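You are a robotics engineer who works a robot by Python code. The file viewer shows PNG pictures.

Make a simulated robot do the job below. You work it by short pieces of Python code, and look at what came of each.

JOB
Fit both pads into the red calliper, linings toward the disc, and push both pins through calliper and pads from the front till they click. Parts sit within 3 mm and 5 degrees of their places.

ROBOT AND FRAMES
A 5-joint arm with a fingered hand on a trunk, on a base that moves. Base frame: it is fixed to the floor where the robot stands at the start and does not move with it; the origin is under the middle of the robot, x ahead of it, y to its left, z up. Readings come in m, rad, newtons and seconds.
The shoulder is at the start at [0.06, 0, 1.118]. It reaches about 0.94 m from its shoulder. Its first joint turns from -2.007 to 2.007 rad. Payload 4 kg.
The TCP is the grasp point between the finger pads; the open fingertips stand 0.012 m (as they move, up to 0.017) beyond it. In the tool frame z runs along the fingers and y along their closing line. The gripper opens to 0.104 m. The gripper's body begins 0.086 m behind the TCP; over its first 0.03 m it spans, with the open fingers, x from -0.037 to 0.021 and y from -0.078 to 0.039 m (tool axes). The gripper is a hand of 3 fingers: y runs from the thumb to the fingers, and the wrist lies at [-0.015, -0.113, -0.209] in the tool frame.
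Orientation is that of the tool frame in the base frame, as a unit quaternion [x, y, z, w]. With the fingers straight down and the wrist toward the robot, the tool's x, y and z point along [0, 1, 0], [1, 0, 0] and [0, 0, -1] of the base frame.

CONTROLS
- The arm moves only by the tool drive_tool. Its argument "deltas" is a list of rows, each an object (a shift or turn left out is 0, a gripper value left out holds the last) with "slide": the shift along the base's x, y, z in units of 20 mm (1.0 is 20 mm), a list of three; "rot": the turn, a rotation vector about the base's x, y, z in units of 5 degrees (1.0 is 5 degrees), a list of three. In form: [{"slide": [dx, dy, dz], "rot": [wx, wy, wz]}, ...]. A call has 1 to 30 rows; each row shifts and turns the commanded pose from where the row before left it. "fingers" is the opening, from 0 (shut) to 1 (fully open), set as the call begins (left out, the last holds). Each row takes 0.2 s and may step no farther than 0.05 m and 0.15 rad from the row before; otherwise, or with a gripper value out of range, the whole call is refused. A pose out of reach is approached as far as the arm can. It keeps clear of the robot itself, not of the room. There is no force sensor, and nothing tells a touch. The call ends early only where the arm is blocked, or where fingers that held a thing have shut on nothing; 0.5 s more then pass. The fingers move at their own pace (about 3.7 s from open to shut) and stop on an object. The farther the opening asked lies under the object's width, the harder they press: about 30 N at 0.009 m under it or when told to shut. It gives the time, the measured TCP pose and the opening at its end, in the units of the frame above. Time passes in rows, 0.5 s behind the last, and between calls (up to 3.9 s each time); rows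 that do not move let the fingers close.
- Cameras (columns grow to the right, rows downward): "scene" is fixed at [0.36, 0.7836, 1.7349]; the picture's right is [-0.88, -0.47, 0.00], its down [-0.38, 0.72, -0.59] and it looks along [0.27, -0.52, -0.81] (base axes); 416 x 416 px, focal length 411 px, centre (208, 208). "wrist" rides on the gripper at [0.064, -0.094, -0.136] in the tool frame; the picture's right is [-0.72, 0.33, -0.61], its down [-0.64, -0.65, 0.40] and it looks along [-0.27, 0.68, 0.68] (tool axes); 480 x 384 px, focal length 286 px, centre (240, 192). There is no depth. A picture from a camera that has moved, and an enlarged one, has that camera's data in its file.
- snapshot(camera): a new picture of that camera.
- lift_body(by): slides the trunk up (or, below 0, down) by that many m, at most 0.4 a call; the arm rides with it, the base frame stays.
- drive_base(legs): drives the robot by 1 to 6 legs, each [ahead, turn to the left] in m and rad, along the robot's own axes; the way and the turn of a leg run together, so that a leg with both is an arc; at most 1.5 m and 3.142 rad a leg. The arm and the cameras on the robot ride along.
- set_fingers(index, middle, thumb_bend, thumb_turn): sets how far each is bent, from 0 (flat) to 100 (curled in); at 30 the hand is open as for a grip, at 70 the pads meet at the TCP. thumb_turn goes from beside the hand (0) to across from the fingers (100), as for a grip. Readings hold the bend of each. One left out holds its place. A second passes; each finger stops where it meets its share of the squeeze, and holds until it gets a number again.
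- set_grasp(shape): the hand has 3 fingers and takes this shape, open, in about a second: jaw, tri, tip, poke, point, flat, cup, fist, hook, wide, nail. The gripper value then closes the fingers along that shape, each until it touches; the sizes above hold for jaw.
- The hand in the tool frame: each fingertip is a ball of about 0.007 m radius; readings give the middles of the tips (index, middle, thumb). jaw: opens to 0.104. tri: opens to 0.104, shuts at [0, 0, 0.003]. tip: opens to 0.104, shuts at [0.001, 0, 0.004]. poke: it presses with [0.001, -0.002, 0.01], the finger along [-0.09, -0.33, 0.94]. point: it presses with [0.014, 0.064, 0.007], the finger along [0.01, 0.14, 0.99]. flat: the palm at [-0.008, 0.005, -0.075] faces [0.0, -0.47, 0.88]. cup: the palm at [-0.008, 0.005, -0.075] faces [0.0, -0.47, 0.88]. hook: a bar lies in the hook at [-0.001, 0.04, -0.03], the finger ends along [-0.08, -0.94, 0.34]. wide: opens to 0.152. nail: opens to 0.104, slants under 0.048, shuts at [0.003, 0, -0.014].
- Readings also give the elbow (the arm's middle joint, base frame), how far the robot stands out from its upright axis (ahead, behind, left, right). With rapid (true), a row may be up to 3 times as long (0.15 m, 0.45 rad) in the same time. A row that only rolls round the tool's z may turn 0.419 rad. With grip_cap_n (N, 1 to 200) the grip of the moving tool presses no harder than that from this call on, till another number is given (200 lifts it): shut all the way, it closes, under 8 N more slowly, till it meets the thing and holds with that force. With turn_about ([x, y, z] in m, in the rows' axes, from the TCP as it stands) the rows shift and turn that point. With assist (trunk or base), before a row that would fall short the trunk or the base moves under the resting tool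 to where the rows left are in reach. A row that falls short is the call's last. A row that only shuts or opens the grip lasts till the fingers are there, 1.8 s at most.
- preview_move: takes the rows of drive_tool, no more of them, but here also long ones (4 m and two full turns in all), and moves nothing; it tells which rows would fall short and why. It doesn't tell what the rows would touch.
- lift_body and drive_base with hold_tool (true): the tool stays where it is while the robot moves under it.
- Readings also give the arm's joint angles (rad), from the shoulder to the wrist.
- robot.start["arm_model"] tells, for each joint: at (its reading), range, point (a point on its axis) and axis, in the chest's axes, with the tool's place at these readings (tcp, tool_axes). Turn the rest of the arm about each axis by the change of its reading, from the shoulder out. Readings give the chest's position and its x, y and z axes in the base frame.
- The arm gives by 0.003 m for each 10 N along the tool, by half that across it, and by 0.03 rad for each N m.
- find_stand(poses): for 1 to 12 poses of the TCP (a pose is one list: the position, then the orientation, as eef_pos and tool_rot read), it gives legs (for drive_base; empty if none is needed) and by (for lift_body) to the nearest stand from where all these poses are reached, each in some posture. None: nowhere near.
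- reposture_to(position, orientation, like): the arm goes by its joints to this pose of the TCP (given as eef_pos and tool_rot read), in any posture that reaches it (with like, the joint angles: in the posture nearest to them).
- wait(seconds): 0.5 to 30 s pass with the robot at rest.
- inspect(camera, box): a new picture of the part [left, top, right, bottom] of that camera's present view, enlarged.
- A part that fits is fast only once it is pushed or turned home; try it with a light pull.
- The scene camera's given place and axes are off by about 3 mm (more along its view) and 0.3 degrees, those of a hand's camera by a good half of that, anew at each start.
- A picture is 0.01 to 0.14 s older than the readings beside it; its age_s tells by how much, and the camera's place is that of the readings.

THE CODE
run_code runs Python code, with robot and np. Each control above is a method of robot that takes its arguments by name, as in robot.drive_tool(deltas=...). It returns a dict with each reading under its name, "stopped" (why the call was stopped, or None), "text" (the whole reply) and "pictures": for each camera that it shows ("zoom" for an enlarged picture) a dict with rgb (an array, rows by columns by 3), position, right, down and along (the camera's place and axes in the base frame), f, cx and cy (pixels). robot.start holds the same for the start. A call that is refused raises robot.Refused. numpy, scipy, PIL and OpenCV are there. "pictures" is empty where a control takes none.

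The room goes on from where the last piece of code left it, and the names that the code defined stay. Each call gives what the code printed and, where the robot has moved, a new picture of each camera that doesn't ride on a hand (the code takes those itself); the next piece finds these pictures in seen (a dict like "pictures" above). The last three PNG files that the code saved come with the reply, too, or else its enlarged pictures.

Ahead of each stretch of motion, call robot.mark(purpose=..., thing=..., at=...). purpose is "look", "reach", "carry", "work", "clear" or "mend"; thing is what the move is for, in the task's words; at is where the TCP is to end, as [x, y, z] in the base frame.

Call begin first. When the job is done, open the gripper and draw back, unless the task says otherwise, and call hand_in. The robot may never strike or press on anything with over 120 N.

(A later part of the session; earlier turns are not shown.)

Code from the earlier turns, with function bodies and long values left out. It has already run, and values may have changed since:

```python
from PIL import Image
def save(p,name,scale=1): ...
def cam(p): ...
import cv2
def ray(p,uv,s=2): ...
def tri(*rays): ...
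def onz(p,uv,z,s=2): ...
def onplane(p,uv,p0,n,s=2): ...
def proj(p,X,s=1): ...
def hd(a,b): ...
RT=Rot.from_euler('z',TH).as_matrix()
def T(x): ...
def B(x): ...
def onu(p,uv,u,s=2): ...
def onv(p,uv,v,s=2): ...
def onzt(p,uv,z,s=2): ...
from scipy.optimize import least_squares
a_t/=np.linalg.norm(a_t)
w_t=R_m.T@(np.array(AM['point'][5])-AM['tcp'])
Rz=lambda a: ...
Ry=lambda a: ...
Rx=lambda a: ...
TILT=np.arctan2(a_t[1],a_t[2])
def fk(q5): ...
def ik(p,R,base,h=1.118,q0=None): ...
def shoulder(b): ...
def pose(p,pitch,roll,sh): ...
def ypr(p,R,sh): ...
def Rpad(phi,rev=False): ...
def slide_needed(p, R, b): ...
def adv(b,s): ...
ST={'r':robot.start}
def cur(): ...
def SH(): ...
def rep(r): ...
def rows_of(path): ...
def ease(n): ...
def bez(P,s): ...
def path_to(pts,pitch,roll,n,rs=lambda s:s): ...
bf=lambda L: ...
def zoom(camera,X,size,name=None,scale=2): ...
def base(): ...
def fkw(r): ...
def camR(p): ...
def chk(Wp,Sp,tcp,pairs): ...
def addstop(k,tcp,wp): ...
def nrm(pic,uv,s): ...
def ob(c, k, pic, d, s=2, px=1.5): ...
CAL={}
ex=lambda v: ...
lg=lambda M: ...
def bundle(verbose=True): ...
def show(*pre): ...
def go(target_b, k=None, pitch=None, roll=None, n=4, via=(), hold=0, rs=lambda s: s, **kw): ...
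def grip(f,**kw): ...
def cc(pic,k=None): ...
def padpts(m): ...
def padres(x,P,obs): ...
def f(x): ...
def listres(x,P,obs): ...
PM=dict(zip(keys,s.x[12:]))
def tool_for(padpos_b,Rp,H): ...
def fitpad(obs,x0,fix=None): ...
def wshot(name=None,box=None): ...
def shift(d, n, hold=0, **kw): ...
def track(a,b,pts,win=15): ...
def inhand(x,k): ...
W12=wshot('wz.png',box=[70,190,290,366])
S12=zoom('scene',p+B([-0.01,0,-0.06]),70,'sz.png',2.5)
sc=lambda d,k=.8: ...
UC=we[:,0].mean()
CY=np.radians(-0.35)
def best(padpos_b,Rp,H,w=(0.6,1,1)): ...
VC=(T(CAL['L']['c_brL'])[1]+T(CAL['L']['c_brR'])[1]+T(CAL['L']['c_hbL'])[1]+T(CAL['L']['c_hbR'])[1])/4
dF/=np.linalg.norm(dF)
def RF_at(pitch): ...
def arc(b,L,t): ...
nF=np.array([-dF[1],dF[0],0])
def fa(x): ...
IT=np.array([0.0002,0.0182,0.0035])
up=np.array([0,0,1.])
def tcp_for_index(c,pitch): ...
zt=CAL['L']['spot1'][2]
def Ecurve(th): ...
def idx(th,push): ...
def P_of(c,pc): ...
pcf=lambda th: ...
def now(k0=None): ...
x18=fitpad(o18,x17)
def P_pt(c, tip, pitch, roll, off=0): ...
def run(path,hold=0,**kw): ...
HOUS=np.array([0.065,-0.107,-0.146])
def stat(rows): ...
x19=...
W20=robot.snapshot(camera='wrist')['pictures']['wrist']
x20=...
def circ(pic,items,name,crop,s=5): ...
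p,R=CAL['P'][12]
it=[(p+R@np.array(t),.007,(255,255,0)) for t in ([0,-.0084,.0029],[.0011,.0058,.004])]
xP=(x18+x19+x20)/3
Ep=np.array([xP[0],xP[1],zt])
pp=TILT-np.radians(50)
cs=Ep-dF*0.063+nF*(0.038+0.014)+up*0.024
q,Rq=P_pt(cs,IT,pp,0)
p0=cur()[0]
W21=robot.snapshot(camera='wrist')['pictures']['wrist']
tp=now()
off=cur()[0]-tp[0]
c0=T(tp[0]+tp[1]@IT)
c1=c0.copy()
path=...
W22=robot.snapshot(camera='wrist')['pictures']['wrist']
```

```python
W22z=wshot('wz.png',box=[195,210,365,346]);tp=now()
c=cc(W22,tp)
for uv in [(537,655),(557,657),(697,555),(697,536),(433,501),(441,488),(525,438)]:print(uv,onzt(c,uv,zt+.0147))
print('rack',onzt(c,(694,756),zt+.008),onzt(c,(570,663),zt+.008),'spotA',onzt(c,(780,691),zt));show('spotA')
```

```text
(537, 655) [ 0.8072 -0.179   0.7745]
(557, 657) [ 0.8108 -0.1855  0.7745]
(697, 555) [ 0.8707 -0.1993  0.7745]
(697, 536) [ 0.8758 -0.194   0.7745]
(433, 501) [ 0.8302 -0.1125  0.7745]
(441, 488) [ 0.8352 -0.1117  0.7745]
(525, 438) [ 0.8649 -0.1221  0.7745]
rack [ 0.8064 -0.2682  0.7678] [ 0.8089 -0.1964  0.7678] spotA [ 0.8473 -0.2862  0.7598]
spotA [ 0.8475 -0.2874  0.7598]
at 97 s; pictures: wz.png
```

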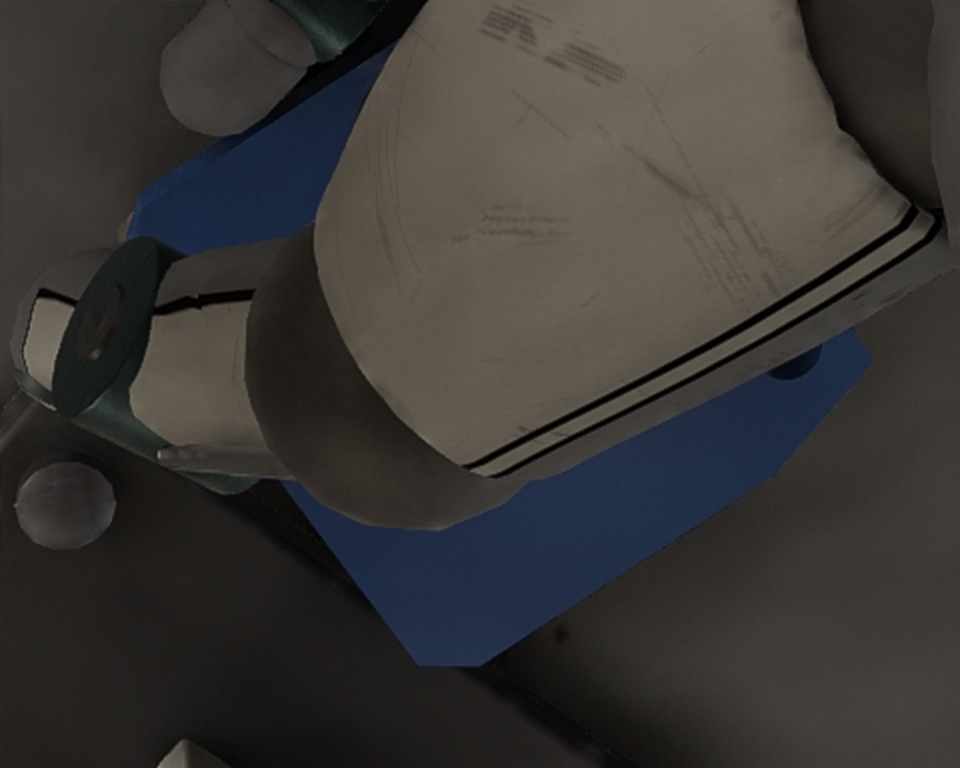

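```python
x22=fitpad([(cc(W22z,tp),dict(boLb=(419,664),eoLb=(872,361),hoLb=(793,352)))],np.r_[.899,-.174,.77,lg(Rz(np.radians(162))@Ry(-np.pi/2))],fix=lambda x:np.r_[ex(x[3:])[:2,0]*1000,(x[2]-zt-PM['tl'])*5000])
d2=ex(x22[3:])[:,2];print(np.degrees(np.arctan2(d2[1],d2[0])))
E2=np.array([x22[0],x22[1],zt]);IT=np.array([0,0.0173,0.0038])
off=cur()[0]-tp[0];c0=T(tp[0]+tp[1]@IT);p10=np.radians(10);r12=np.radians(-11)
cA=E2+d2*0.012+up*0.0095
path=[cur()]
for s in ease(9)[1:]:
    path.append(P_pt(bez([c0,c0+[0,.006,.035],cA+[0.004,0,.04],cA],s),IT,pp+(p10-pp)*s,np.radians(-7)+(r12-np.radians(-7))*s,off))
run(path)
W23=wshot('wz.png',box=[70,190,312,384]);S23=zoom('scene',B([.86,-.16,.80]),70,'sz.png')
```

```text
pad [ 0.8994 -0.1727  0.7701] [118.2592 -17.4573 118.2542] rms 1.16
-16.792543637539087
rows 9 max step 0.0197 max rot 0.060
t 99.5 stopped None | tcp(bench) [ 0.8965 -0.176   0.7809] ypr [-14.573    9.5292 -11.1103] | open 0.0204 [61.0, 93.0, 62.0, 100.0] 
  q [-0.07, 1.098, 0.0, 1.248, 0.0, 0.628, -0.195] base [0.2504, 0.0481, -0.096] chest [0.253, 0.0464, 1.1176] 
  tips [[-0.0008, 0.018, 0.0039], [-0.009, -0.0046, -0.0472], [0.0013, -0.0186, 0.0028]]
at 100 s; pictures: scene, wz.png, sz.png
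```

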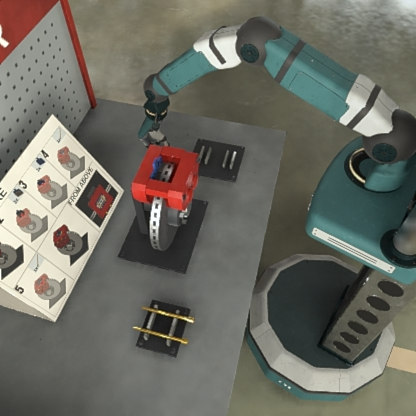

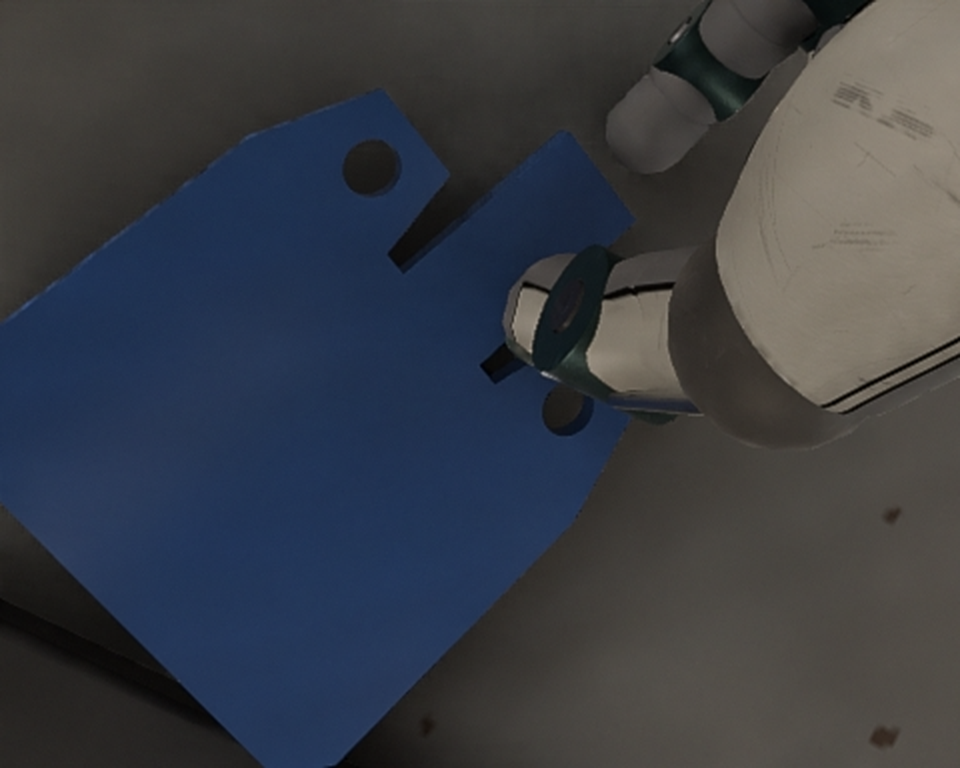

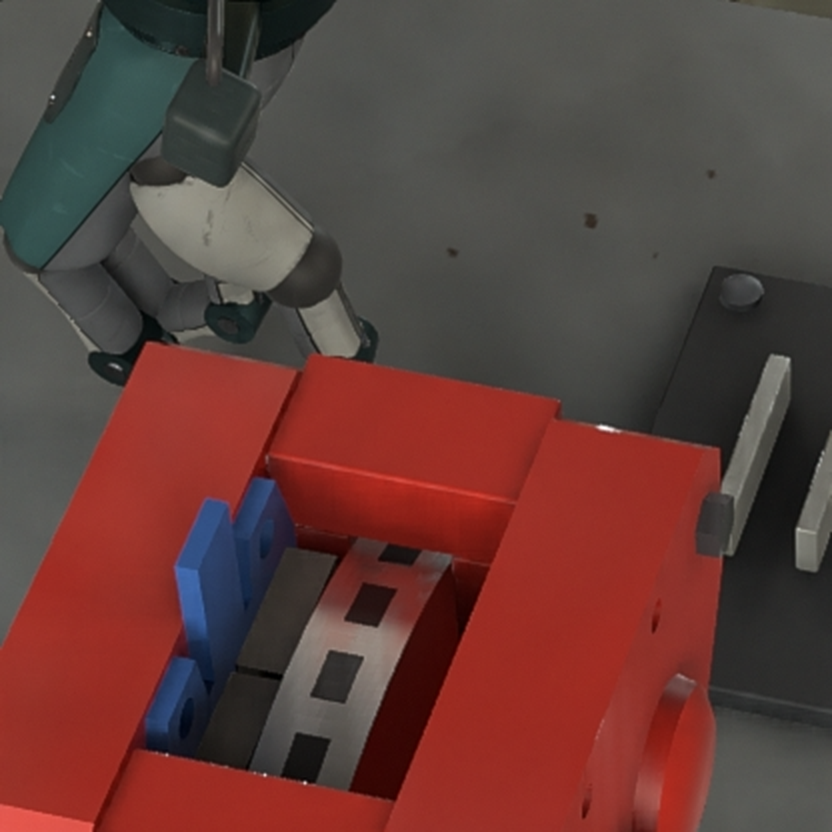

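```python
addstop(23,W23['tcp'],W23);ob('w',23,W23,{'spotD':(427,726),'spotA':(884,736),'spotC':(892,515)},px=1.5);bundle()
flat=lambda x:np.r_[ex(x[3:])[:2,0]*1000]
x23=fitpad([(cc(W23,23),dict(tabRb=(568,130),tabLb=(635,221),hoRb=(371.5,168),hoLb=(568,411),eoRb=(383,88),eiRb=(450,175)))],x22,fix=flat)
p,R=CAL['P'][23];c0=T(p+R@IT);print('index',c0,'in pad',ex(x23[3:]).T@(c0-x23[:3]));d2=ex(x23[3:])[:,2];y2=np.arctan2(d2[1],d2[0]);print(np.degrees(y2))
K=x23[:3]+ex(x23[3:])@np.array([0,.033,-.086]);print('corner',K)
```

```text
cost 68.91541898502456 scene [ 0.0006 -0.0043 -0.0013] [ 0.0432 -0.0677 -0.2139] mount [-0.0038 -0.0008  0.0019] [0.1892 0.0184 0.0019]
pad [ 0.8995 -0.1722  0.7725] [118.3046 -17.3898 118.2914] rms 1.35
index [ 0.9105 -0.1773  0.7695] in pad [-0.003   0.0018  0.012 ]
-16.72135769902229
corner [ 0.8076 -0.179   0.7725]
at 100 s; pictures: none, as the robot has not moved
```

```python
off=cur()[0]-p;zc=c0[2]
def on_tab(y,b,c):
    d=np.array([np.cos(y),np.sin(y),0]);n=np.array([-d[1],d[0],0]);q=K+n*(.033-b)+d*(.086+c);q[2]=zc;return q
pts=[on_tab(y2,-.001,.009),on_tab(y2,-.0012,.0055),on_tab(y2,-.0012,.0045)]+[on_tab(y2*(1-s)+np.radians(-.3)*s,-.0012+.0015*s,.0045) for s in ease(7)[1:]]
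run([cur()]+[P_pt(c,IT,p10,r12,off) for c in pts])
W24=wshot('wz.png',box=[70,190,312,384])
```

```text
rows 10 max step 0.0049 max rot 0.009
t 102.0 stopped None | tcp(bench) [ 0.885  -0.1477  0.781 ] ypr [-12.1641  10.4389 -11.0877] | open 0.0199 [61.0, 93.0, 62.0, 100.0] 
  q [-0.113, 1.044, 0.0, 1.365, 0.0, 0.552, -0.194] base [0.2504, 0.0481, -0.096] chest [0.2533, 0.0464, 1.1176] 
  tips [[0.0009, 0.0172, 0.0038], [-0.009, -0.0046, -0.0472], [0.0013, -0.0186, 0.0028]]
at 102 s; pictures: scene, wz.png
```

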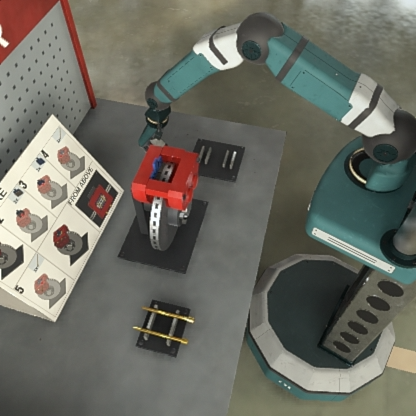

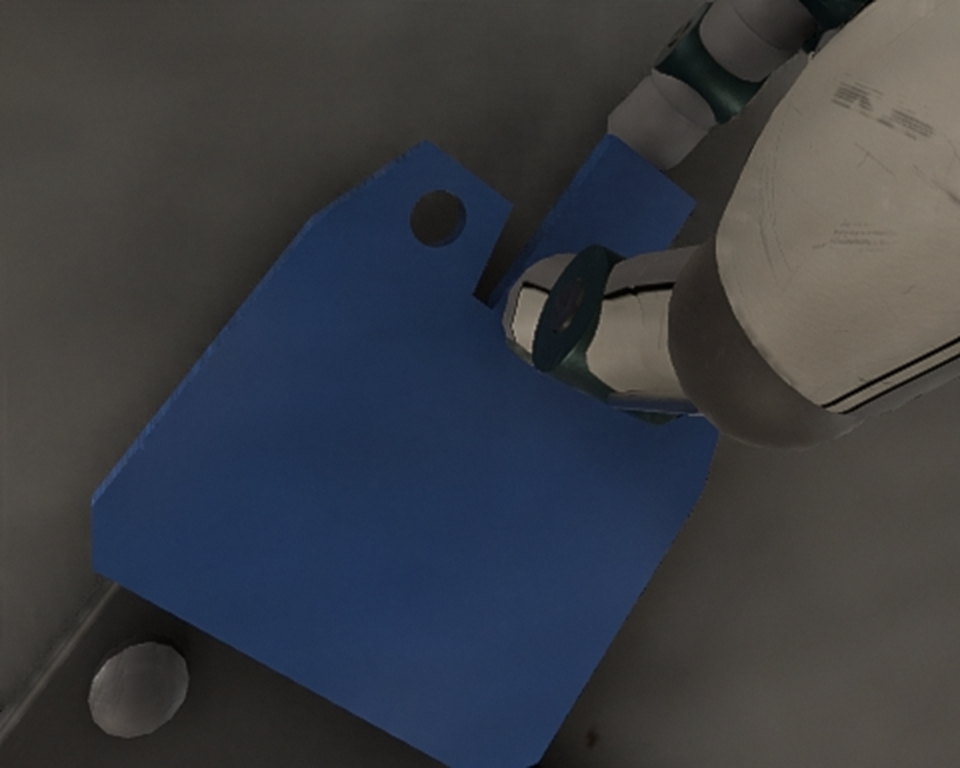

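```python
addstop(24,W24['tcp'],W24);ob('w',24,W24,{'spotD':(592,738)},px=1.5);bundle()
x24=fitpad([(cc(W24,24),dict(tabRb=(613,135),tabLb=(697,204),hoRb=(438.5,218),eoRb=(428,141),eiRb=(513,205),eoLb=(719,433),boRb=(93,570)))],x23,fix=flat)
p,R=CAL['P'][24];c0=T(p+R@IT);print('index',c0,'in pad',ex(x24[3:]).T@(c0-x24[:3]));d2=ex(x24[3:])[:,2];y2=np.arctan2(d2[1],d2[0]);print(np.degrees(y2))
print('bottom mid',x24[:3]+ex(x24[3:])@np.array([0,0,-.086]))
```

```text
cost 71.01322668731521 scene [ 0.0007 -0.0043 -0.0015] [ 0.036  -0.07   -0.2188] mount [-0.0038 -0.0008  0.0019] [0.1816 0.0132 0.0092]
pad [ 0.8935 -0.1503  0.7703] [127.085   -0.465  127.0631] rms 14.46
  cam 0 eoLb [ 14.9056 -56.5686]
index [ 0.8985 -0.1478  0.7688] in pad [-0.0015 -0.0025  0.005 ]
-0.41440031194085325
bottom mid [ 0.8075 -0.1497  0.7704]
at 102 s; pictures: none, as the robot has not moved
```

```python
off=cur()[0]-p;US=0.8075
def tip_pt(th,c,a,v):
    th=np.radians(th);cs,sn=np.cos(th),np.sin(th);z0=-min(4.7*sn,2.8*cs);t=min(14.7,(8-z0)/max(cs,1e-3));x0=t*sn
    s,tt=86+c,10.3+a
    return np.array([US+(x0+s*cs-tt*sn)/1000,v,zt+(z0+s*sn+tt*cs)/1000])
print(tip_pt(0,5,-1.5,c0[1]),c0)
TH_=[0,10,20,30,40,50];C_=[3.8,3.4,2,-1,-6,-12];A_=[-1.5,-2.2,-4,-5.5,-6,-6];V_=[-.1478,-.1478,-.148,-.1486,-.1494,-.150]
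def tip_pose(th,off): return P_pt(tip_pt(th,np.interp(th,TH_,C_),np.interp(th,TH_,A_),np.interp(th,TH_,V_)),IT,np.radians(10-13*min(th,35)/35),r12,off)
run([cur()]+[tip_pose(th,off) for th in (0,1.5,4,8,12,16,20,24,28,32,35,37)])
W25=wshot('wz.png',box=[110,190,352,384]);S25=zoom('scene',B([.87,-.15,.86]),70,'sz.png')
```

```text
[ 0.8985 -0.1478  0.7686] [ 0.8985 -0.1478  0.7688]
rows 12 max step 0.0059 max rot 0.026
t 104.8 stopped None | tcp(bench) [ 0.8668 -0.1464  0.825 ] ypr [-12.4278  -2.8933 -10.8382] | open 0.022 [62.0, 93.0, 62.0, 100.0] 
  q [-0.105, 1.065, 0.0, 1.183, 0.0, 0.946, -0.194] base [0.2504, 0.0481, -0.096] chest [0.2532, 0.0464, 1.1176] 
  tips [[0.0006, 0.0172, 0.0032], [-0.009, -0.0046, -0.0472], [0.0013, -0.0186, 0.0028]]
at 105 s; pictures: scene, wz.png, sz.png
```

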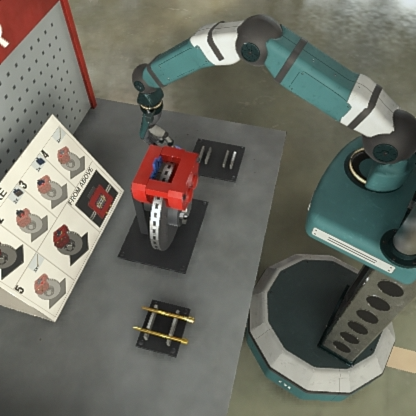

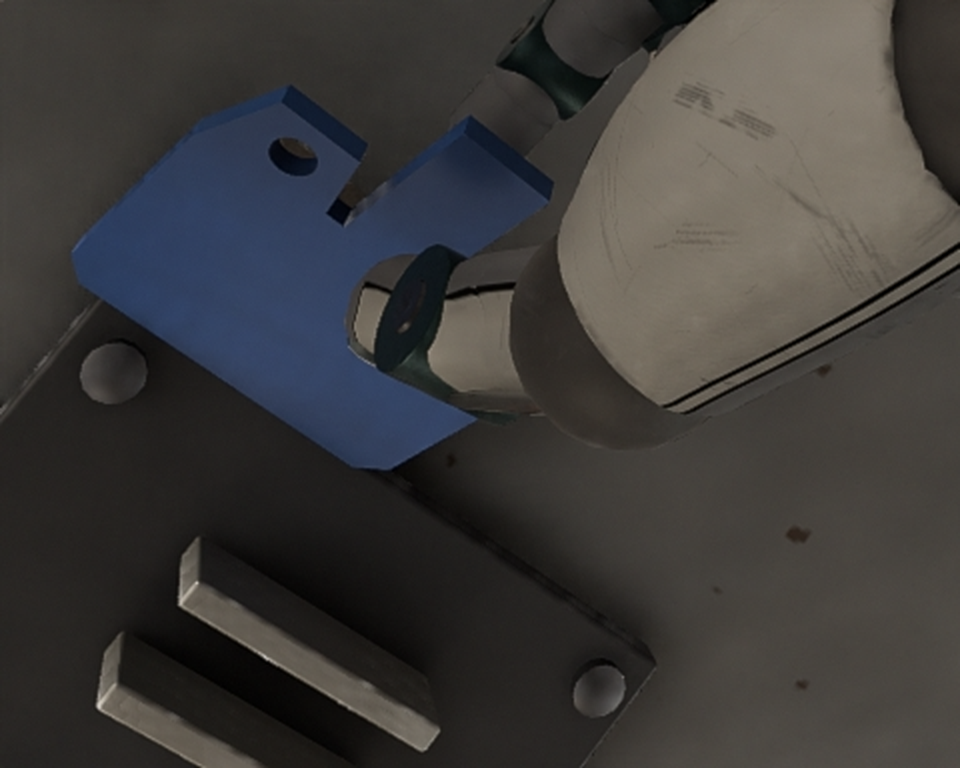

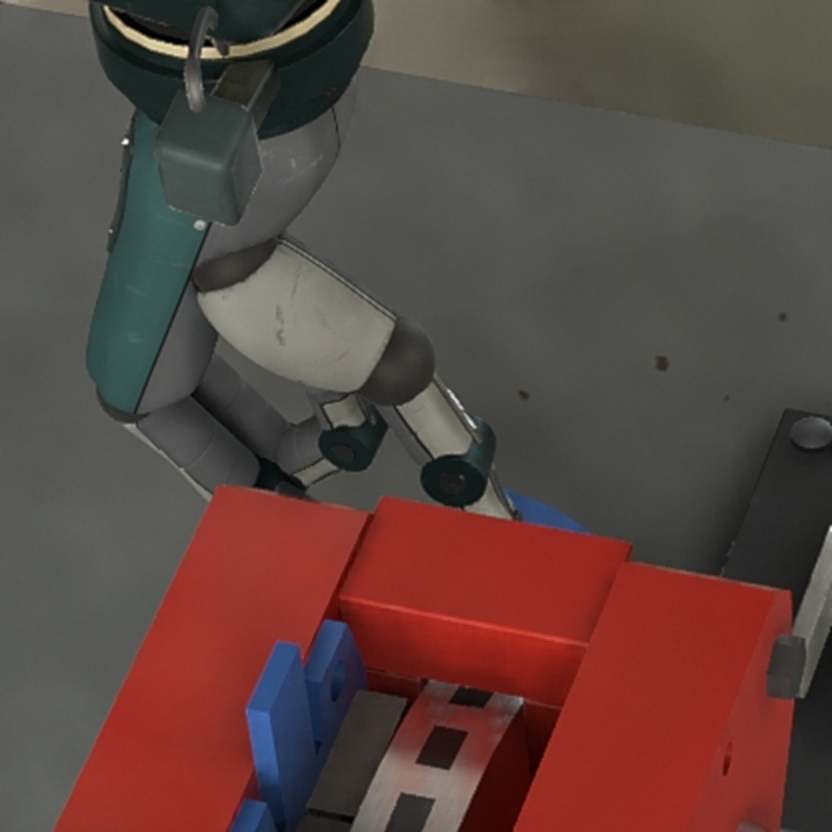

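```python
addstop(25,W25['tcp'],W25);ob('w',25,W25,{'spotD':(451,460),'spotA':(798,535),'spotC':(823,371),'spotB':(717,590),'spotE':(802,685)},px=1.5);ob('s',25,S25,{'t:led':(199.5,224.5)},px=1);bundle()
x25=fitpad([(cc(W25,25),dict(tabRb=(465,137),tabRf=(471,116),tabLb=(549,204),tabLf=(554,184),hoRb=(293,156),eoRb=(282,102),eoRf=(289,84),eiRb=(361,163),eiRf=(368,144),boRb=(77,285),boLb=(357,468)))],np.r_[.875,-.15,.82,lg(Rz(np.pi)@Ry(np.radians(-53)))])
p,R=CAL['P'][25];c0=T(p+R@IT);Rp=ex(x25[3:]);print('index',c0,'in pad',Rp.T@(c0-x25[:3]));print(Rp,'theta',np.degrees(np.arcsin(Rp[2,2])))
print('bottom',[x25[:3]+Rp@np.array([a,0,-.086]) for a in (.0044,-.0075)])
print('tool axes in pad',Rp.T@RT.T@R)
```

```text
cost 76.2798636410954 scene [ 0.0003 -0.0041 -0.0014] [ 0.0291 -0.0849 -0.1968] mount [-0.0039 -0.0008  0.0019] [ 0.1541  0.0241 -0.0266]
pad [ 0.8778 -0.1489  0.8212] [ 78.8099   0.147  161.4141] rms 1.49
  cam 0 tabRb [-0.6292 -3.0278]
  cam 0 boLb [-3.6681  0.3187]
index [ 0.8771 -0.1473  0.8112] in pad [-0.0075 -0.0016 -0.0067]
[[-0.615  -0.0051  0.7885]
 [ 0.0066 -1.     -0.0014]
 [ 0.7885  0.0043  0.615 ]] theta 37.95262133166305
bottom [array([ 0.8073, -0.1487,  0.7718]), array([ 0.8146, -0.1488,  0.7624])]
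tool axes in pad [[-0.0031 -0.9773 -0.212 ]
 [-0.9997  0.0086 -0.0248]
 [ 0.026   0.2118 -0.977 ]]
at 105 s; pictures: none, as the robot has not moved
```

```python
off=cur()[0]-p;_,pi0,ro0=ypr(*cur(),SH());e0=c0-tip_pt(38,-6.7,-7.5,c0[1]);print(e0)
path=[cur()]+[P_pt(tip_pt(38+22*s,-6.7-5.3*s,-7.5,c0[1]+(-0.1489-c0[1])*s)+e0*(1-s),IT,pi0+(np.radians(16)-pi0)*s,ro0+(np.radians(-12)-ro0)*s,off) for s in ease(8)[1:]]
run(path)
W26=wshot('wz.png',box=[110,190,352,384]);S26=zoom('scene',B([.84,-.15,.86]),70,'sz.png')
```

```text
[0.0009 0.     0.0026]
rows 8 max step 0.0048 max rot 0.055
t 106.7 stopped None | tcp(bench) [ 0.8399 -0.15    0.8343] ypr [-13.3861  15.6934 -12.1612] | open 0.0198 [61.0, 93.0, 62.0, 100.0] 
  q [-0.094, 0.796, 0.0, 1.696, 0.0, 0.374, -0.211] base [0.2504, 0.0481, -0.096] chest [0.2531, 0.0465, 1.1176] 
  tips [[0.0001, 0.0172, 0.0036], [-0.009, -0.0046, -0.0472], [0.0013, -0.0186, 0.0028]]
at 107 s; pictures: scene, wz.png, sz.png
```

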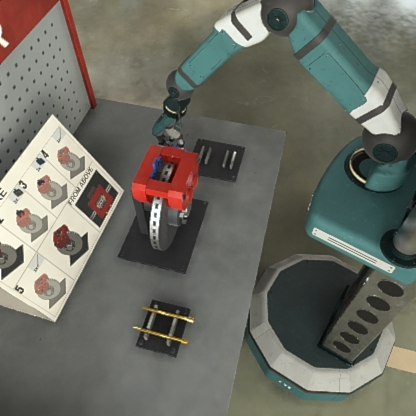

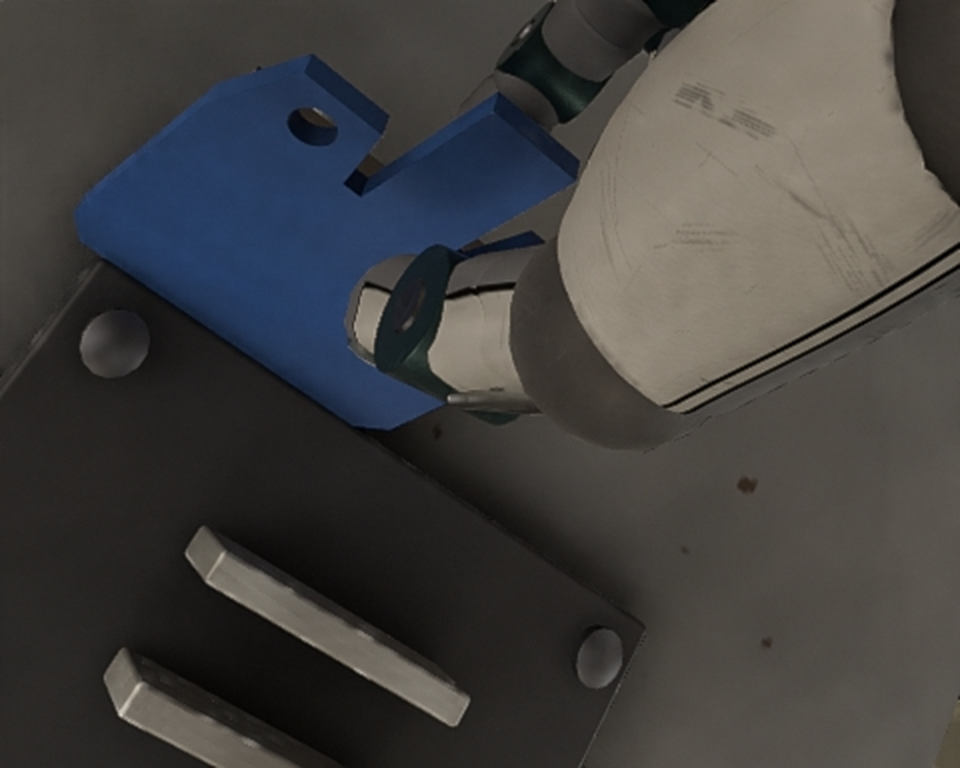

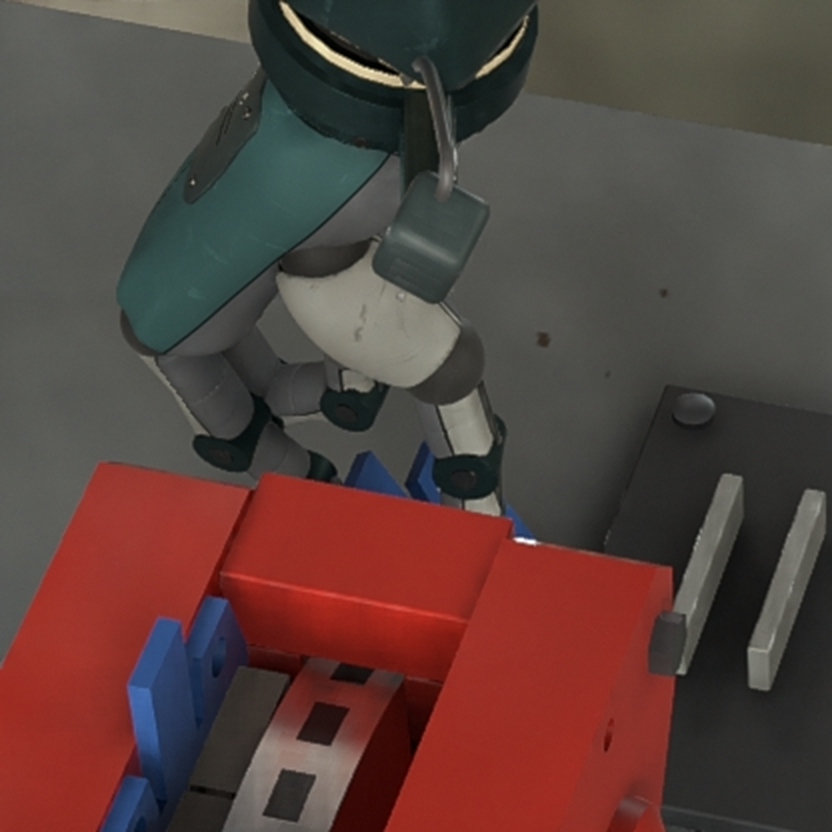

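```python
addstop(26,W26['tcp'],W26);ob('w',26,W26,{'spotD':(437,430),'spotA':(747,484),'spotB':(685,550),'spotE':(767,643)},px=1.5);ob('s',26,S26,{'t:led':(401,296)},px=1.5);bundle()
x26=fitpad([(cc(W26,26),dict(tabRb=(492,113),tabRf=(499,92),tabLb=(577,181),hoRb=(313,126),eoRb=(303,72),eoRf=(311,53),eiRb=(381,135),eiRf=(389,116))),(cc(S26),dict(tabLb=(372,451),tabLf=(358,456)))],np.r_[.85,-.15,.84,lg(Rz(np.pi)@Ry(np.radians(-30)))])
p,R=CAL['P'][26];c0=T(p+R@IT);Rp=ex(x26[3:]);print('index',c0,'in pad',Rp.T@(c0-x26[:3]));print('theta',np.degrees(np.arcsin(Rp[2,2])))
print('bottom',[x26[:3]+Rp@np.array([a,0,-.086]) for a in (.0044,-.0075)])
print('tool axes in pad',Rp.T@RT.T@R,'pinch point in pad',Rp.T@(T(p+R@np.array([.0005,-.001,.0035]))-x26[:3]))
```

```text
cost 82.2004087663212 scene [ 0.0005 -0.0041 -0.0016] [ 0.0228 -0.0792 -0.2056] mount [-0.0039 -0.0008  0.0019] [ 0.1574  0.0241 -0.023 ]
pad [ 0.857  -0.1505  0.8369] [ 49.3733  -1.7694 173.0453] rms 0.91
index [ 0.8554 -0.1499  0.823 ] in pad [-0.0059 -0.0003 -0.0127]
theta 58.13157962572627
bottom [array([ 0.8079, -0.1489,  0.7662]), array([ 0.818 , -0.1488,  0.7599])]
tool axes in pad [[-0.0589 -0.9826 -0.176 ]
 [-0.9969  0.0488  0.061 ]
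 [-0.0514  0.179  -0.9825]] pinch point in pad [ 0.0121 -0.0018 -0.0157]
at 107 s; pictures: none, as the robot has not moved
```

```python
d=B(Rp[:,2]*0.002+[0,-0.001,0])
rep(robot.drive_tool(deltas=[{'slide':(d/0.02).tolist()}]+[{'slide':[0,0,0]}]*6,fingers=0,grip_cap_n=15))
W27=wshot('wz.png',box=[110,190,352,384]);S27=zoom('scene',B([.84,-.15,.86]),70,'sz.png')
```

```text
t 108.5 stopped None | tcp(bench) [ 0.841  -0.1494  0.8342] ypr [-13.2854  15.6934 -12.0643] | open 0.0096 [68.0, 98.0, 72.0, 100.0] 
  q [-0.093, 0.792, 0.0, 1.695, 0.0, 0.38, -0.211] base [0.2504, 0.0481, -0.096] chest [0.2532, 0.0464, 1.1176] 
  tips [[0.0016, 0.0111, 0.003], [-0.0086, -0.0032, -0.0541], [0.001, -0.0031, 0.0008]]
at 108 s; pictures: scene, wz.png, sz.png
```

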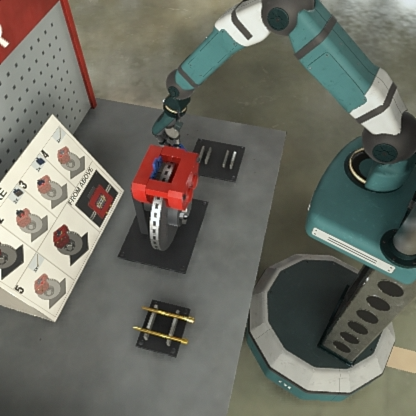

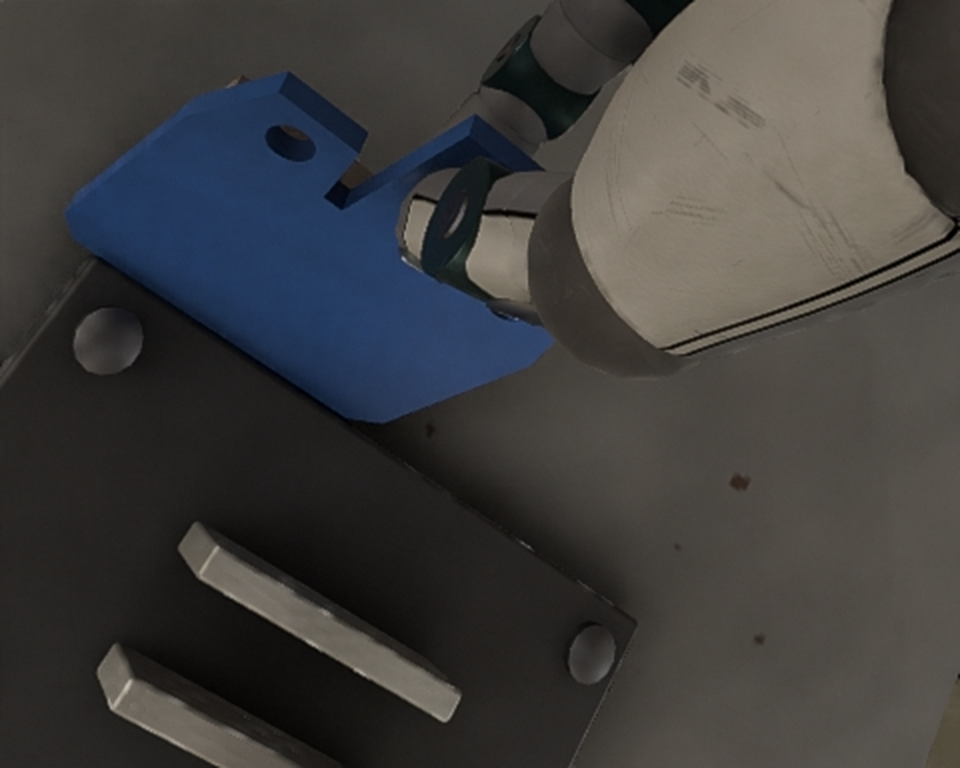

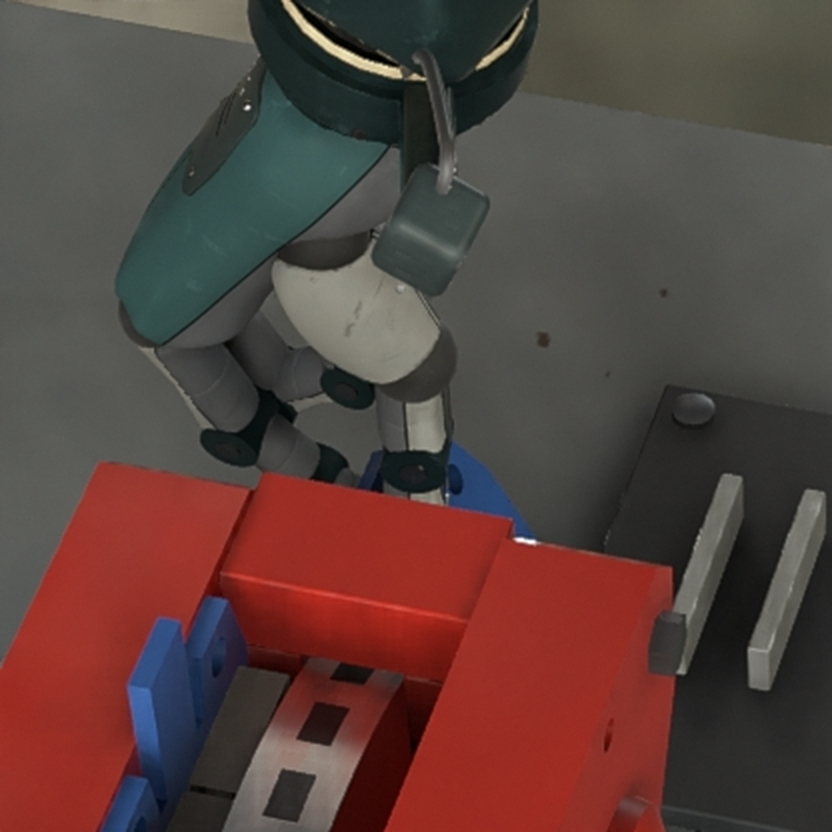

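```python
tp=now()
x27=fitpad([(cc(W27,tp),dict(tabRb=(468,135),tabRf=(476,114),hoRb=(290,143),eoRb=(279,89),eoRf=(287,70),eiRb=(360,152),eiRf=(368,133)))],x26,fix=lambda x:[((x[:3]+ex(x[3:])@[-.0075,0,-.086])[2]-zt)*2000])
Rp=ex(x27[3:]);print('tips in pad',[Rp.T@(T(tp[0]+tp[1]@np.array(t))-x27[:3]) for t in ST['r']['fingertips'][::2]],'theta',np.degrees(np.arcsin(Rp[2,2])))
pf_=B([0.755,0.093,1.08]);sh=SH()
s=least_squares(lambda x:T(pose(pf_,x[0],x[1],sh)[:,1])[1:],[TILT,0.3]);print(np.degrees(s.x));piF,roF=s.x
robot.mark(purpose='carry',thing='front pad',at=B([0.755,0.093,1.04]).tolist())
p0,R_=cur();_,pi0,ro0=ypr(p0,R_,sh);path=[(p0,R_)]
for s_ in ease(10)[1:]:
    q=bez([p0,p0+[0,0,.016],p0+B([.008,0,.02])],s_);path.append((q,pose(q,pi0+(piF-pi0)*min(1,s_/.7),ro0+(roF-ro0)*max(0,(s_-.25)/.75),sh)))
run(path)
W28=wshot('wz.png',box=[90,190,332,384]);S28=zoom('scene',B([.84,-.15,.88]),70,'sz.png')
```

```text
pad [ 0.8524 -0.149   0.8391] [ 44.4782  -0.8104 174.1803] rms 1.05
tips in pad [array([-0.0038, -0.001 , -0.0112]), array([ 0.0106, -0.0011, -0.0107])] theta 61.3459576644669
[38.1234 16.1741]
rows 10 max step 0.0037 max rot 0.117
t 110.8 stopped None | tcp(bench) [ 0.8494 -0.1514  0.8549] ypr [-15.0457  38.1729  15.74  ] | open 0.01 [68.0, 100.0, 72.0, 100.0] 
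  q [-0.065, 0.667, 0.0, 2.028, 0.0, -0.218, 0.274] base [0.2504, 0.0481, -0.096] chest [0.2533, 0.0465, 1.1176] 
  tips [[0.0016, 0.0111, 0.003], [-0.0093, -0.0036, -0.0575], [0.001, -0.0031, 0.0008]]
at 111 s; pictures: scene, wz.png, sz.png
```

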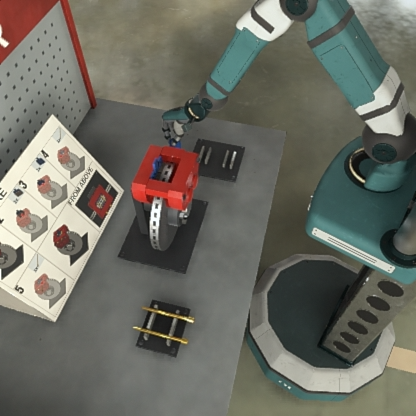

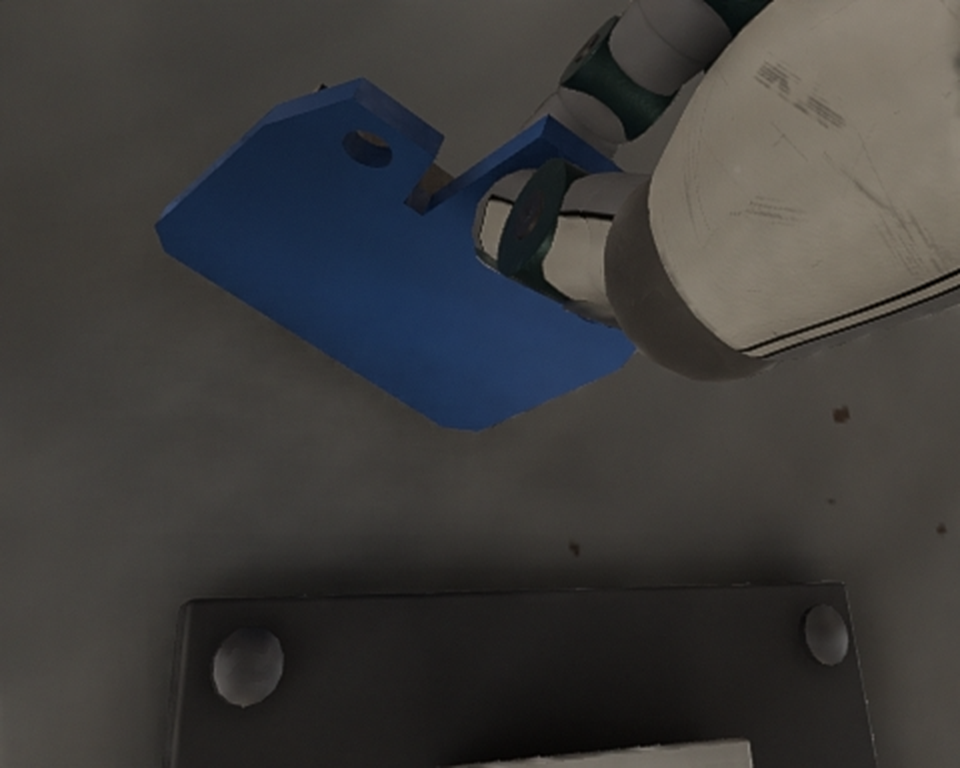

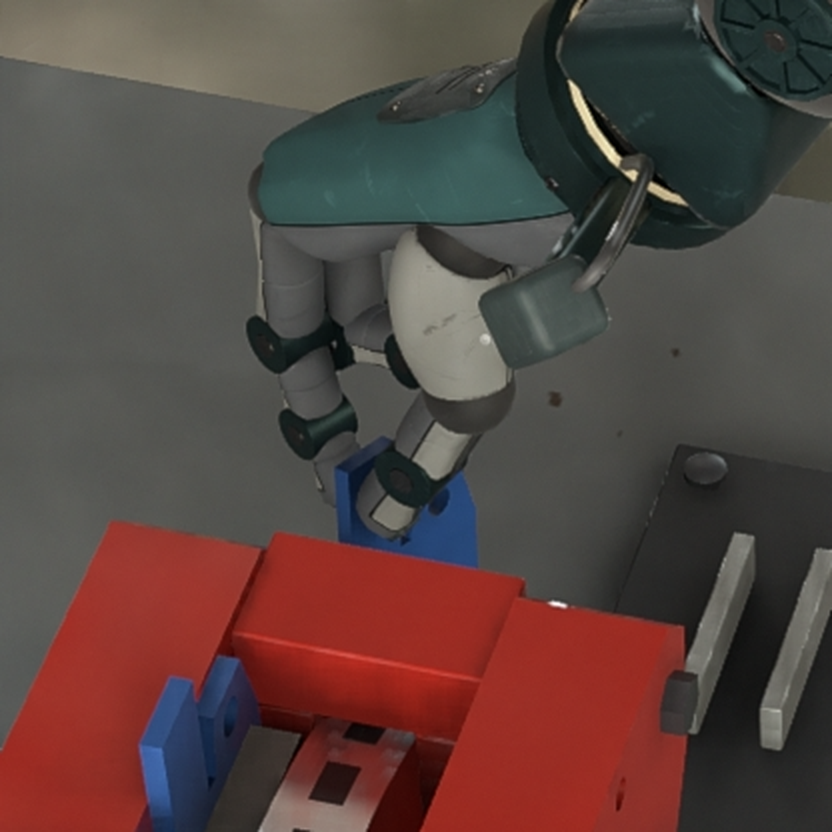

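```python
addstop(28,W28['tcp'],W28);ob('w',28,W28,{'spotD':(574,549),'spotA':(841,414),'spotB':(831,501),'spotE':(942,529)},px=1.5);ob('s',28,S28,{'t:led':(484.5,339.5)},px=1);bundle()
x28=fitpad([(cc(W28,28),dict(tabRb=(543,137),tabRf=(550,114),hoRb=(367,148),eoRb=(354,97),eoRf=(361,77),eiRb=(436,157),eiRf=(444,136),boRb=(163,248),boLb=(446,427))),(cc(S28),dict(tabRf=(336,466),tabRb=(350,475),tabLf=(382,436),hoLb=(438,501)))],np.r_[.85,-.15,.86,lg(Rz(np.radians(153)))])
def padang(x):
    Rp=ex(x[3:]);print('yaw of a',np.degrees(np.arctan2(Rp[1,0],Rp[0,0])),'a up',np.degrees(np.arcsin(Rp[2,0])),'b up',np.degrees(np.arcsin(Rp[2,1])))
padang(x28);HP=inhand(x28,28);print(HP);p,R=CAL['P'][28];Rp=ex(x28[3:])
print('tips in pad',[Rp.T@(T(p+R@np.array(t))-x28[:3]) for t in ST['r']['fingertips'][::2]])
print('bottom',[x28[:3]+Rp@np.array([a,g*.033,-.086]) for a in (.0044,-.0075) for g in (1,-1)])
RFr=RT@Rz(CY+np.pi)
ph,Rh=tool_for([UC-0.0212,VC,1.125],RFr,HP);a=T(Rh@a_t);print('azimuth needed',np.degrees(np.arctan2(a[1],a[0])),'wrist',T(ph+Rh@w_t))
```

```text
cost 85.46117067961416 scene [ 0.0003 -0.0045 -0.0013] [ 0.0438 -0.0936 -0.2056] mount [-0.004  -0.0008  0.0019] [ 0.15    0.0281 -0.0262]
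pad [ 0.8559 -0.1549  0.8642] [  4.1659 -13.9206 155.1592] rms 1.55
  cam 0 boLb [-5.1498 -1.4139]
yaw of a 156.1391907041548 a up 5.017690659326132 b up -9.157162736495113
(array([ 0.0008,  0.0076, -0.0094]), array([[-0.0477, -0.9988,  0.0119],
       [-0.9939,  0.0487,  0.0991],
       [-0.0996, -0.0071, -0.995 ]]))
tips in pad [array([-0.0047, -0.0008, -0.012 ]), array([ 0.0096, -0.0008, -0.0112])]
bottom [array([ 0.837 , -0.1671,  0.7747]), array([ 0.8642, -0.1079,  0.7852]), array([ 0.8479, -0.1719,  0.7737]), array([ 0.8751, -0.1127,  0.7842])]
azimuth needed -2.350928701702344 wrist [0.6171 0.0826 1.3116]
at 111 s; pictures: none, as the robot has not moved
```

```python
n_t=HP[1][:,0];pf_=B([0.752,0.093,1.08]);sh=SH()
s=least_squares(lambda x:(Rz(-CY)@T(pose(pf_,x[0],x[1],sh)@n_t))[1:],[TILT,0.3]);piF,roF=s.x;piF+=np.radians(1);print(np.degrees([piF,roF]))
off=cur()[0]-p;_,pi0,ro0=ypr(*cur(),sh)
PIN_t=np.array([0.0013,0.004,0.002])
Rq=pose(p,piF,roF,sh);Rp=RT.T@Rq@HP[1];print('b up',np.degrees(np.arcsin(Rp[2,1])),'a up',np.degrees(np.arcsin(Rp[2,0])))
k_t=HP[0]+HP[1]@np.array([0.0022,.033,-.086])
pc0=T(p+Rq@PIN_t);k0=T(p+Rq@k_t);dz=k0[2]-zt;print(pc0,k0,dz)
ang=np.arcsin(Rp[2,1]);ax=Rp[:,0]
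kk=k0-up*dz;arm=pc0-k0
pts=[kk+ex(-ax*ang*s_)@arm-up*0.0012*s_ for s_ in (0,.25,.5,.75,1)];print(np.array(pts),(ex(-ax*ang)@Rp)[2])
pstart=T(p+R@PIN_t)
path=[cur()]+[P_pt(pstart+(pts[0]+up*.001-pstart)*s_,PIN_t,pi0+(piF-pi0)*min(1,s_/.7),ro0+(roF-ro0)*min(1,s_/.7),off) for s_ in (.2,.5,.8,1)]+[P_pt(c,PIN_t,piF,roF,off) for c in pts[1:]]
run(path)
W29=wshot('wz.png',box=[90,190,332,384]);S29=zoom('scene',B([.84,-.15,.88]),70,'sz.png')
```

```text
[45.0591 21.4637]
b up -14.300072459270291 a up -0.9745653007202922
[ 0.854  -0.1514  0.8536] [ 0.8486 -0.1648  0.7732] 0.013446513627596635
[[ 0.854  -0.1514  0.8401]
 [ 0.8563 -0.147   0.8388]
 [ 0.8587 -0.1427  0.8371]
 [ 0.861  -0.1384  0.8352]
 [ 0.8632 -0.1343  0.8329]] [-0.017  -0.      0.9999]
rows 8 max step 0.0055 max rot 0.068
t 112.7 stopped None | tcp(bench) [ 0.8571 -0.1343  0.8363] ypr [-13.3459  45.3167  21.8502] | open 0.0102 [68.0, 100.0, 72.0, 100.0] 
  q [-0.091, 0.738, 0.0, 2.075, 0.0, -0.463, 0.379] base [0.2504, 0.0481, -0.096] chest [0.2527, 0.0463, 1.1177] 
  tips [[0.0016, 0.0111, 0.003], [-0.0093, -0.0036, -0.0575], [0.001, -0.0031, 0.0008]]
at 113 s; pictures: scene, wz.png, sz.png
```

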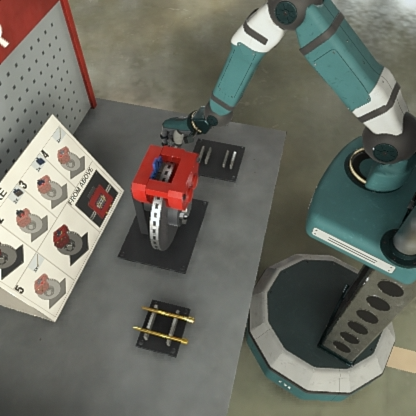

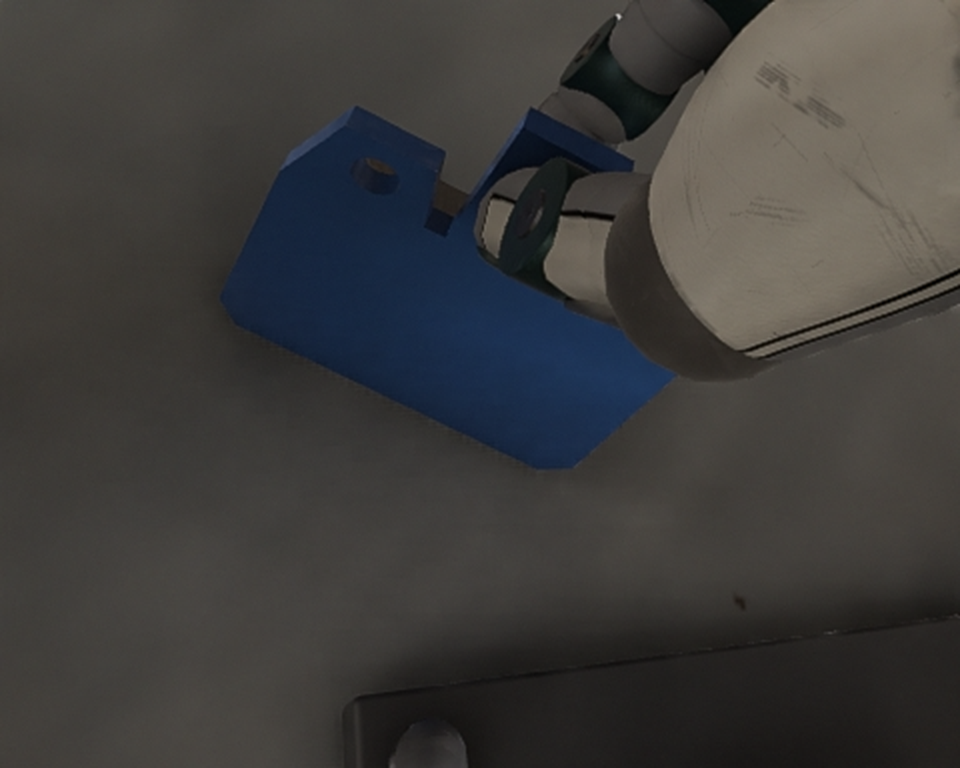

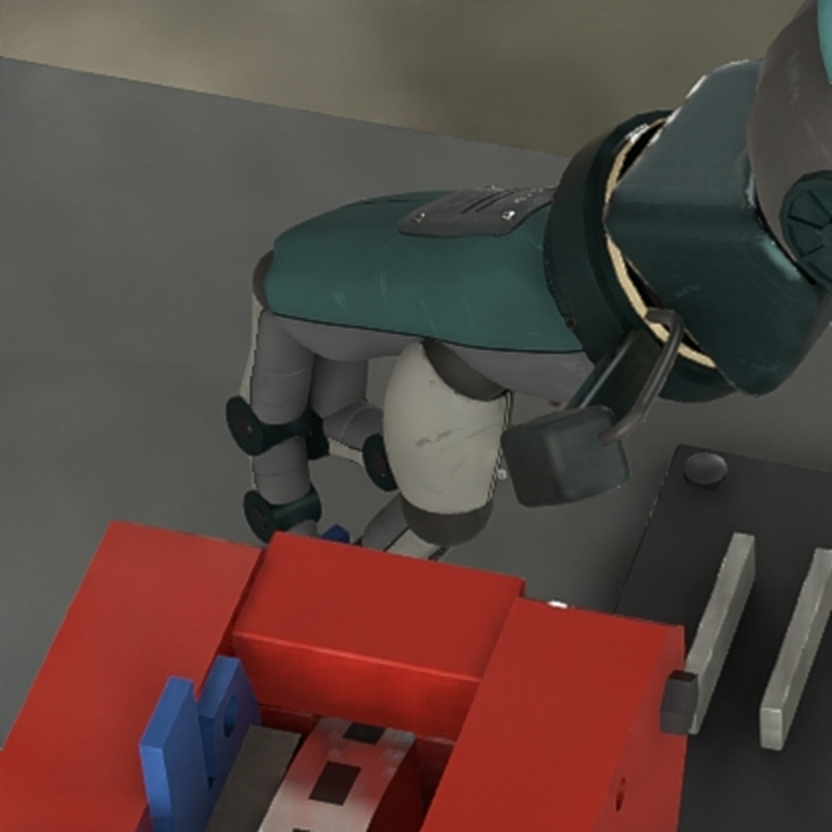

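```python
addstop(29,W29['tcp'],W29);ob('w',29,W29,{'spotD':(740,602)},px=1.5);ob('s',29,S29,{'t:led':(502,474)},px=1.5);bundle()
x29=fitpad([(cc(W29,29),dict(tabRb=(524,128),tabRf=(530,106),tabLf=(633,160),hoRb=(375,175),eoRb=(349,124),eoRf=(355,105),eiRb=(439,172),eiRf=(446,151),boRb=(234,322),boLb=(538,468)))],x28)
padang(x29);HP=inhand(x29,29);print(HP);p,R=CAL['P'][29];Rp=ex(x29[3:])
print('tips in pad',[Rp.T@(T(p+R@np.array(t))-x29[:3]) for t in ST['r']['fingertips'][::2]])
print('bottom',[x29[:3]+Rp@np.array([a,g*.033,-.086]) for a in (.0044,-.0075) for g in (1,-1)])
tp_,pi,ro=best([UC-0.0212,VC,1.125],RFr,HP);print(ik(B(tp_),pose(B(tp_),pi,ro,SH()),base()))
```

```text
cost 88.6059144934411 scene [ 0.0004 -0.0043 -0.0015] [ 0.0369 -0.0837 -0.2132] mount [-0.0039 -0.0009  0.002 ] [ 0.153   0.034  -0.0212]
pad [ 0.8645 -0.1371  0.8467] [  1.5505  -0.5587 152.9312] rms 1.32
  cam 0 eoRb [-3.6577  0.5898]
yaw of a 152.93994472917157 a up 1.1933953753469748 b up -0.13143476948720725
(array([ 0.0035,  0.0086, -0.0091]), array([[-0.0295, -0.9647,  0.2617],
       [-0.9902,  0.064 ,  0.1244],
       [-0.1368, -0.2555, -0.9571]]))
tips in pad [array([-0.0041, -0.0011, -0.0118]), array([ 0.0103, -0.0009, -0.0116])]
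bottom [array([ 0.844 , -0.1635,  0.7607]), array([ 0.8741, -0.1047,  0.7609]), array([ 0.8546, -0.1689,  0.7605]), array([ 0.8847, -0.1101,  0.7606])]
best [0.7507 0.0928 1.1143] [46.3875 20.9245] left over [-0.1872 -0.015  -0.0666]
(array([-0.5472, -0.1522,  2.3015,  0.1829,  0.3653]), np.float64(2.252651725907112e-05))
at 113 s; pictures: none, as the robot has not moved
```

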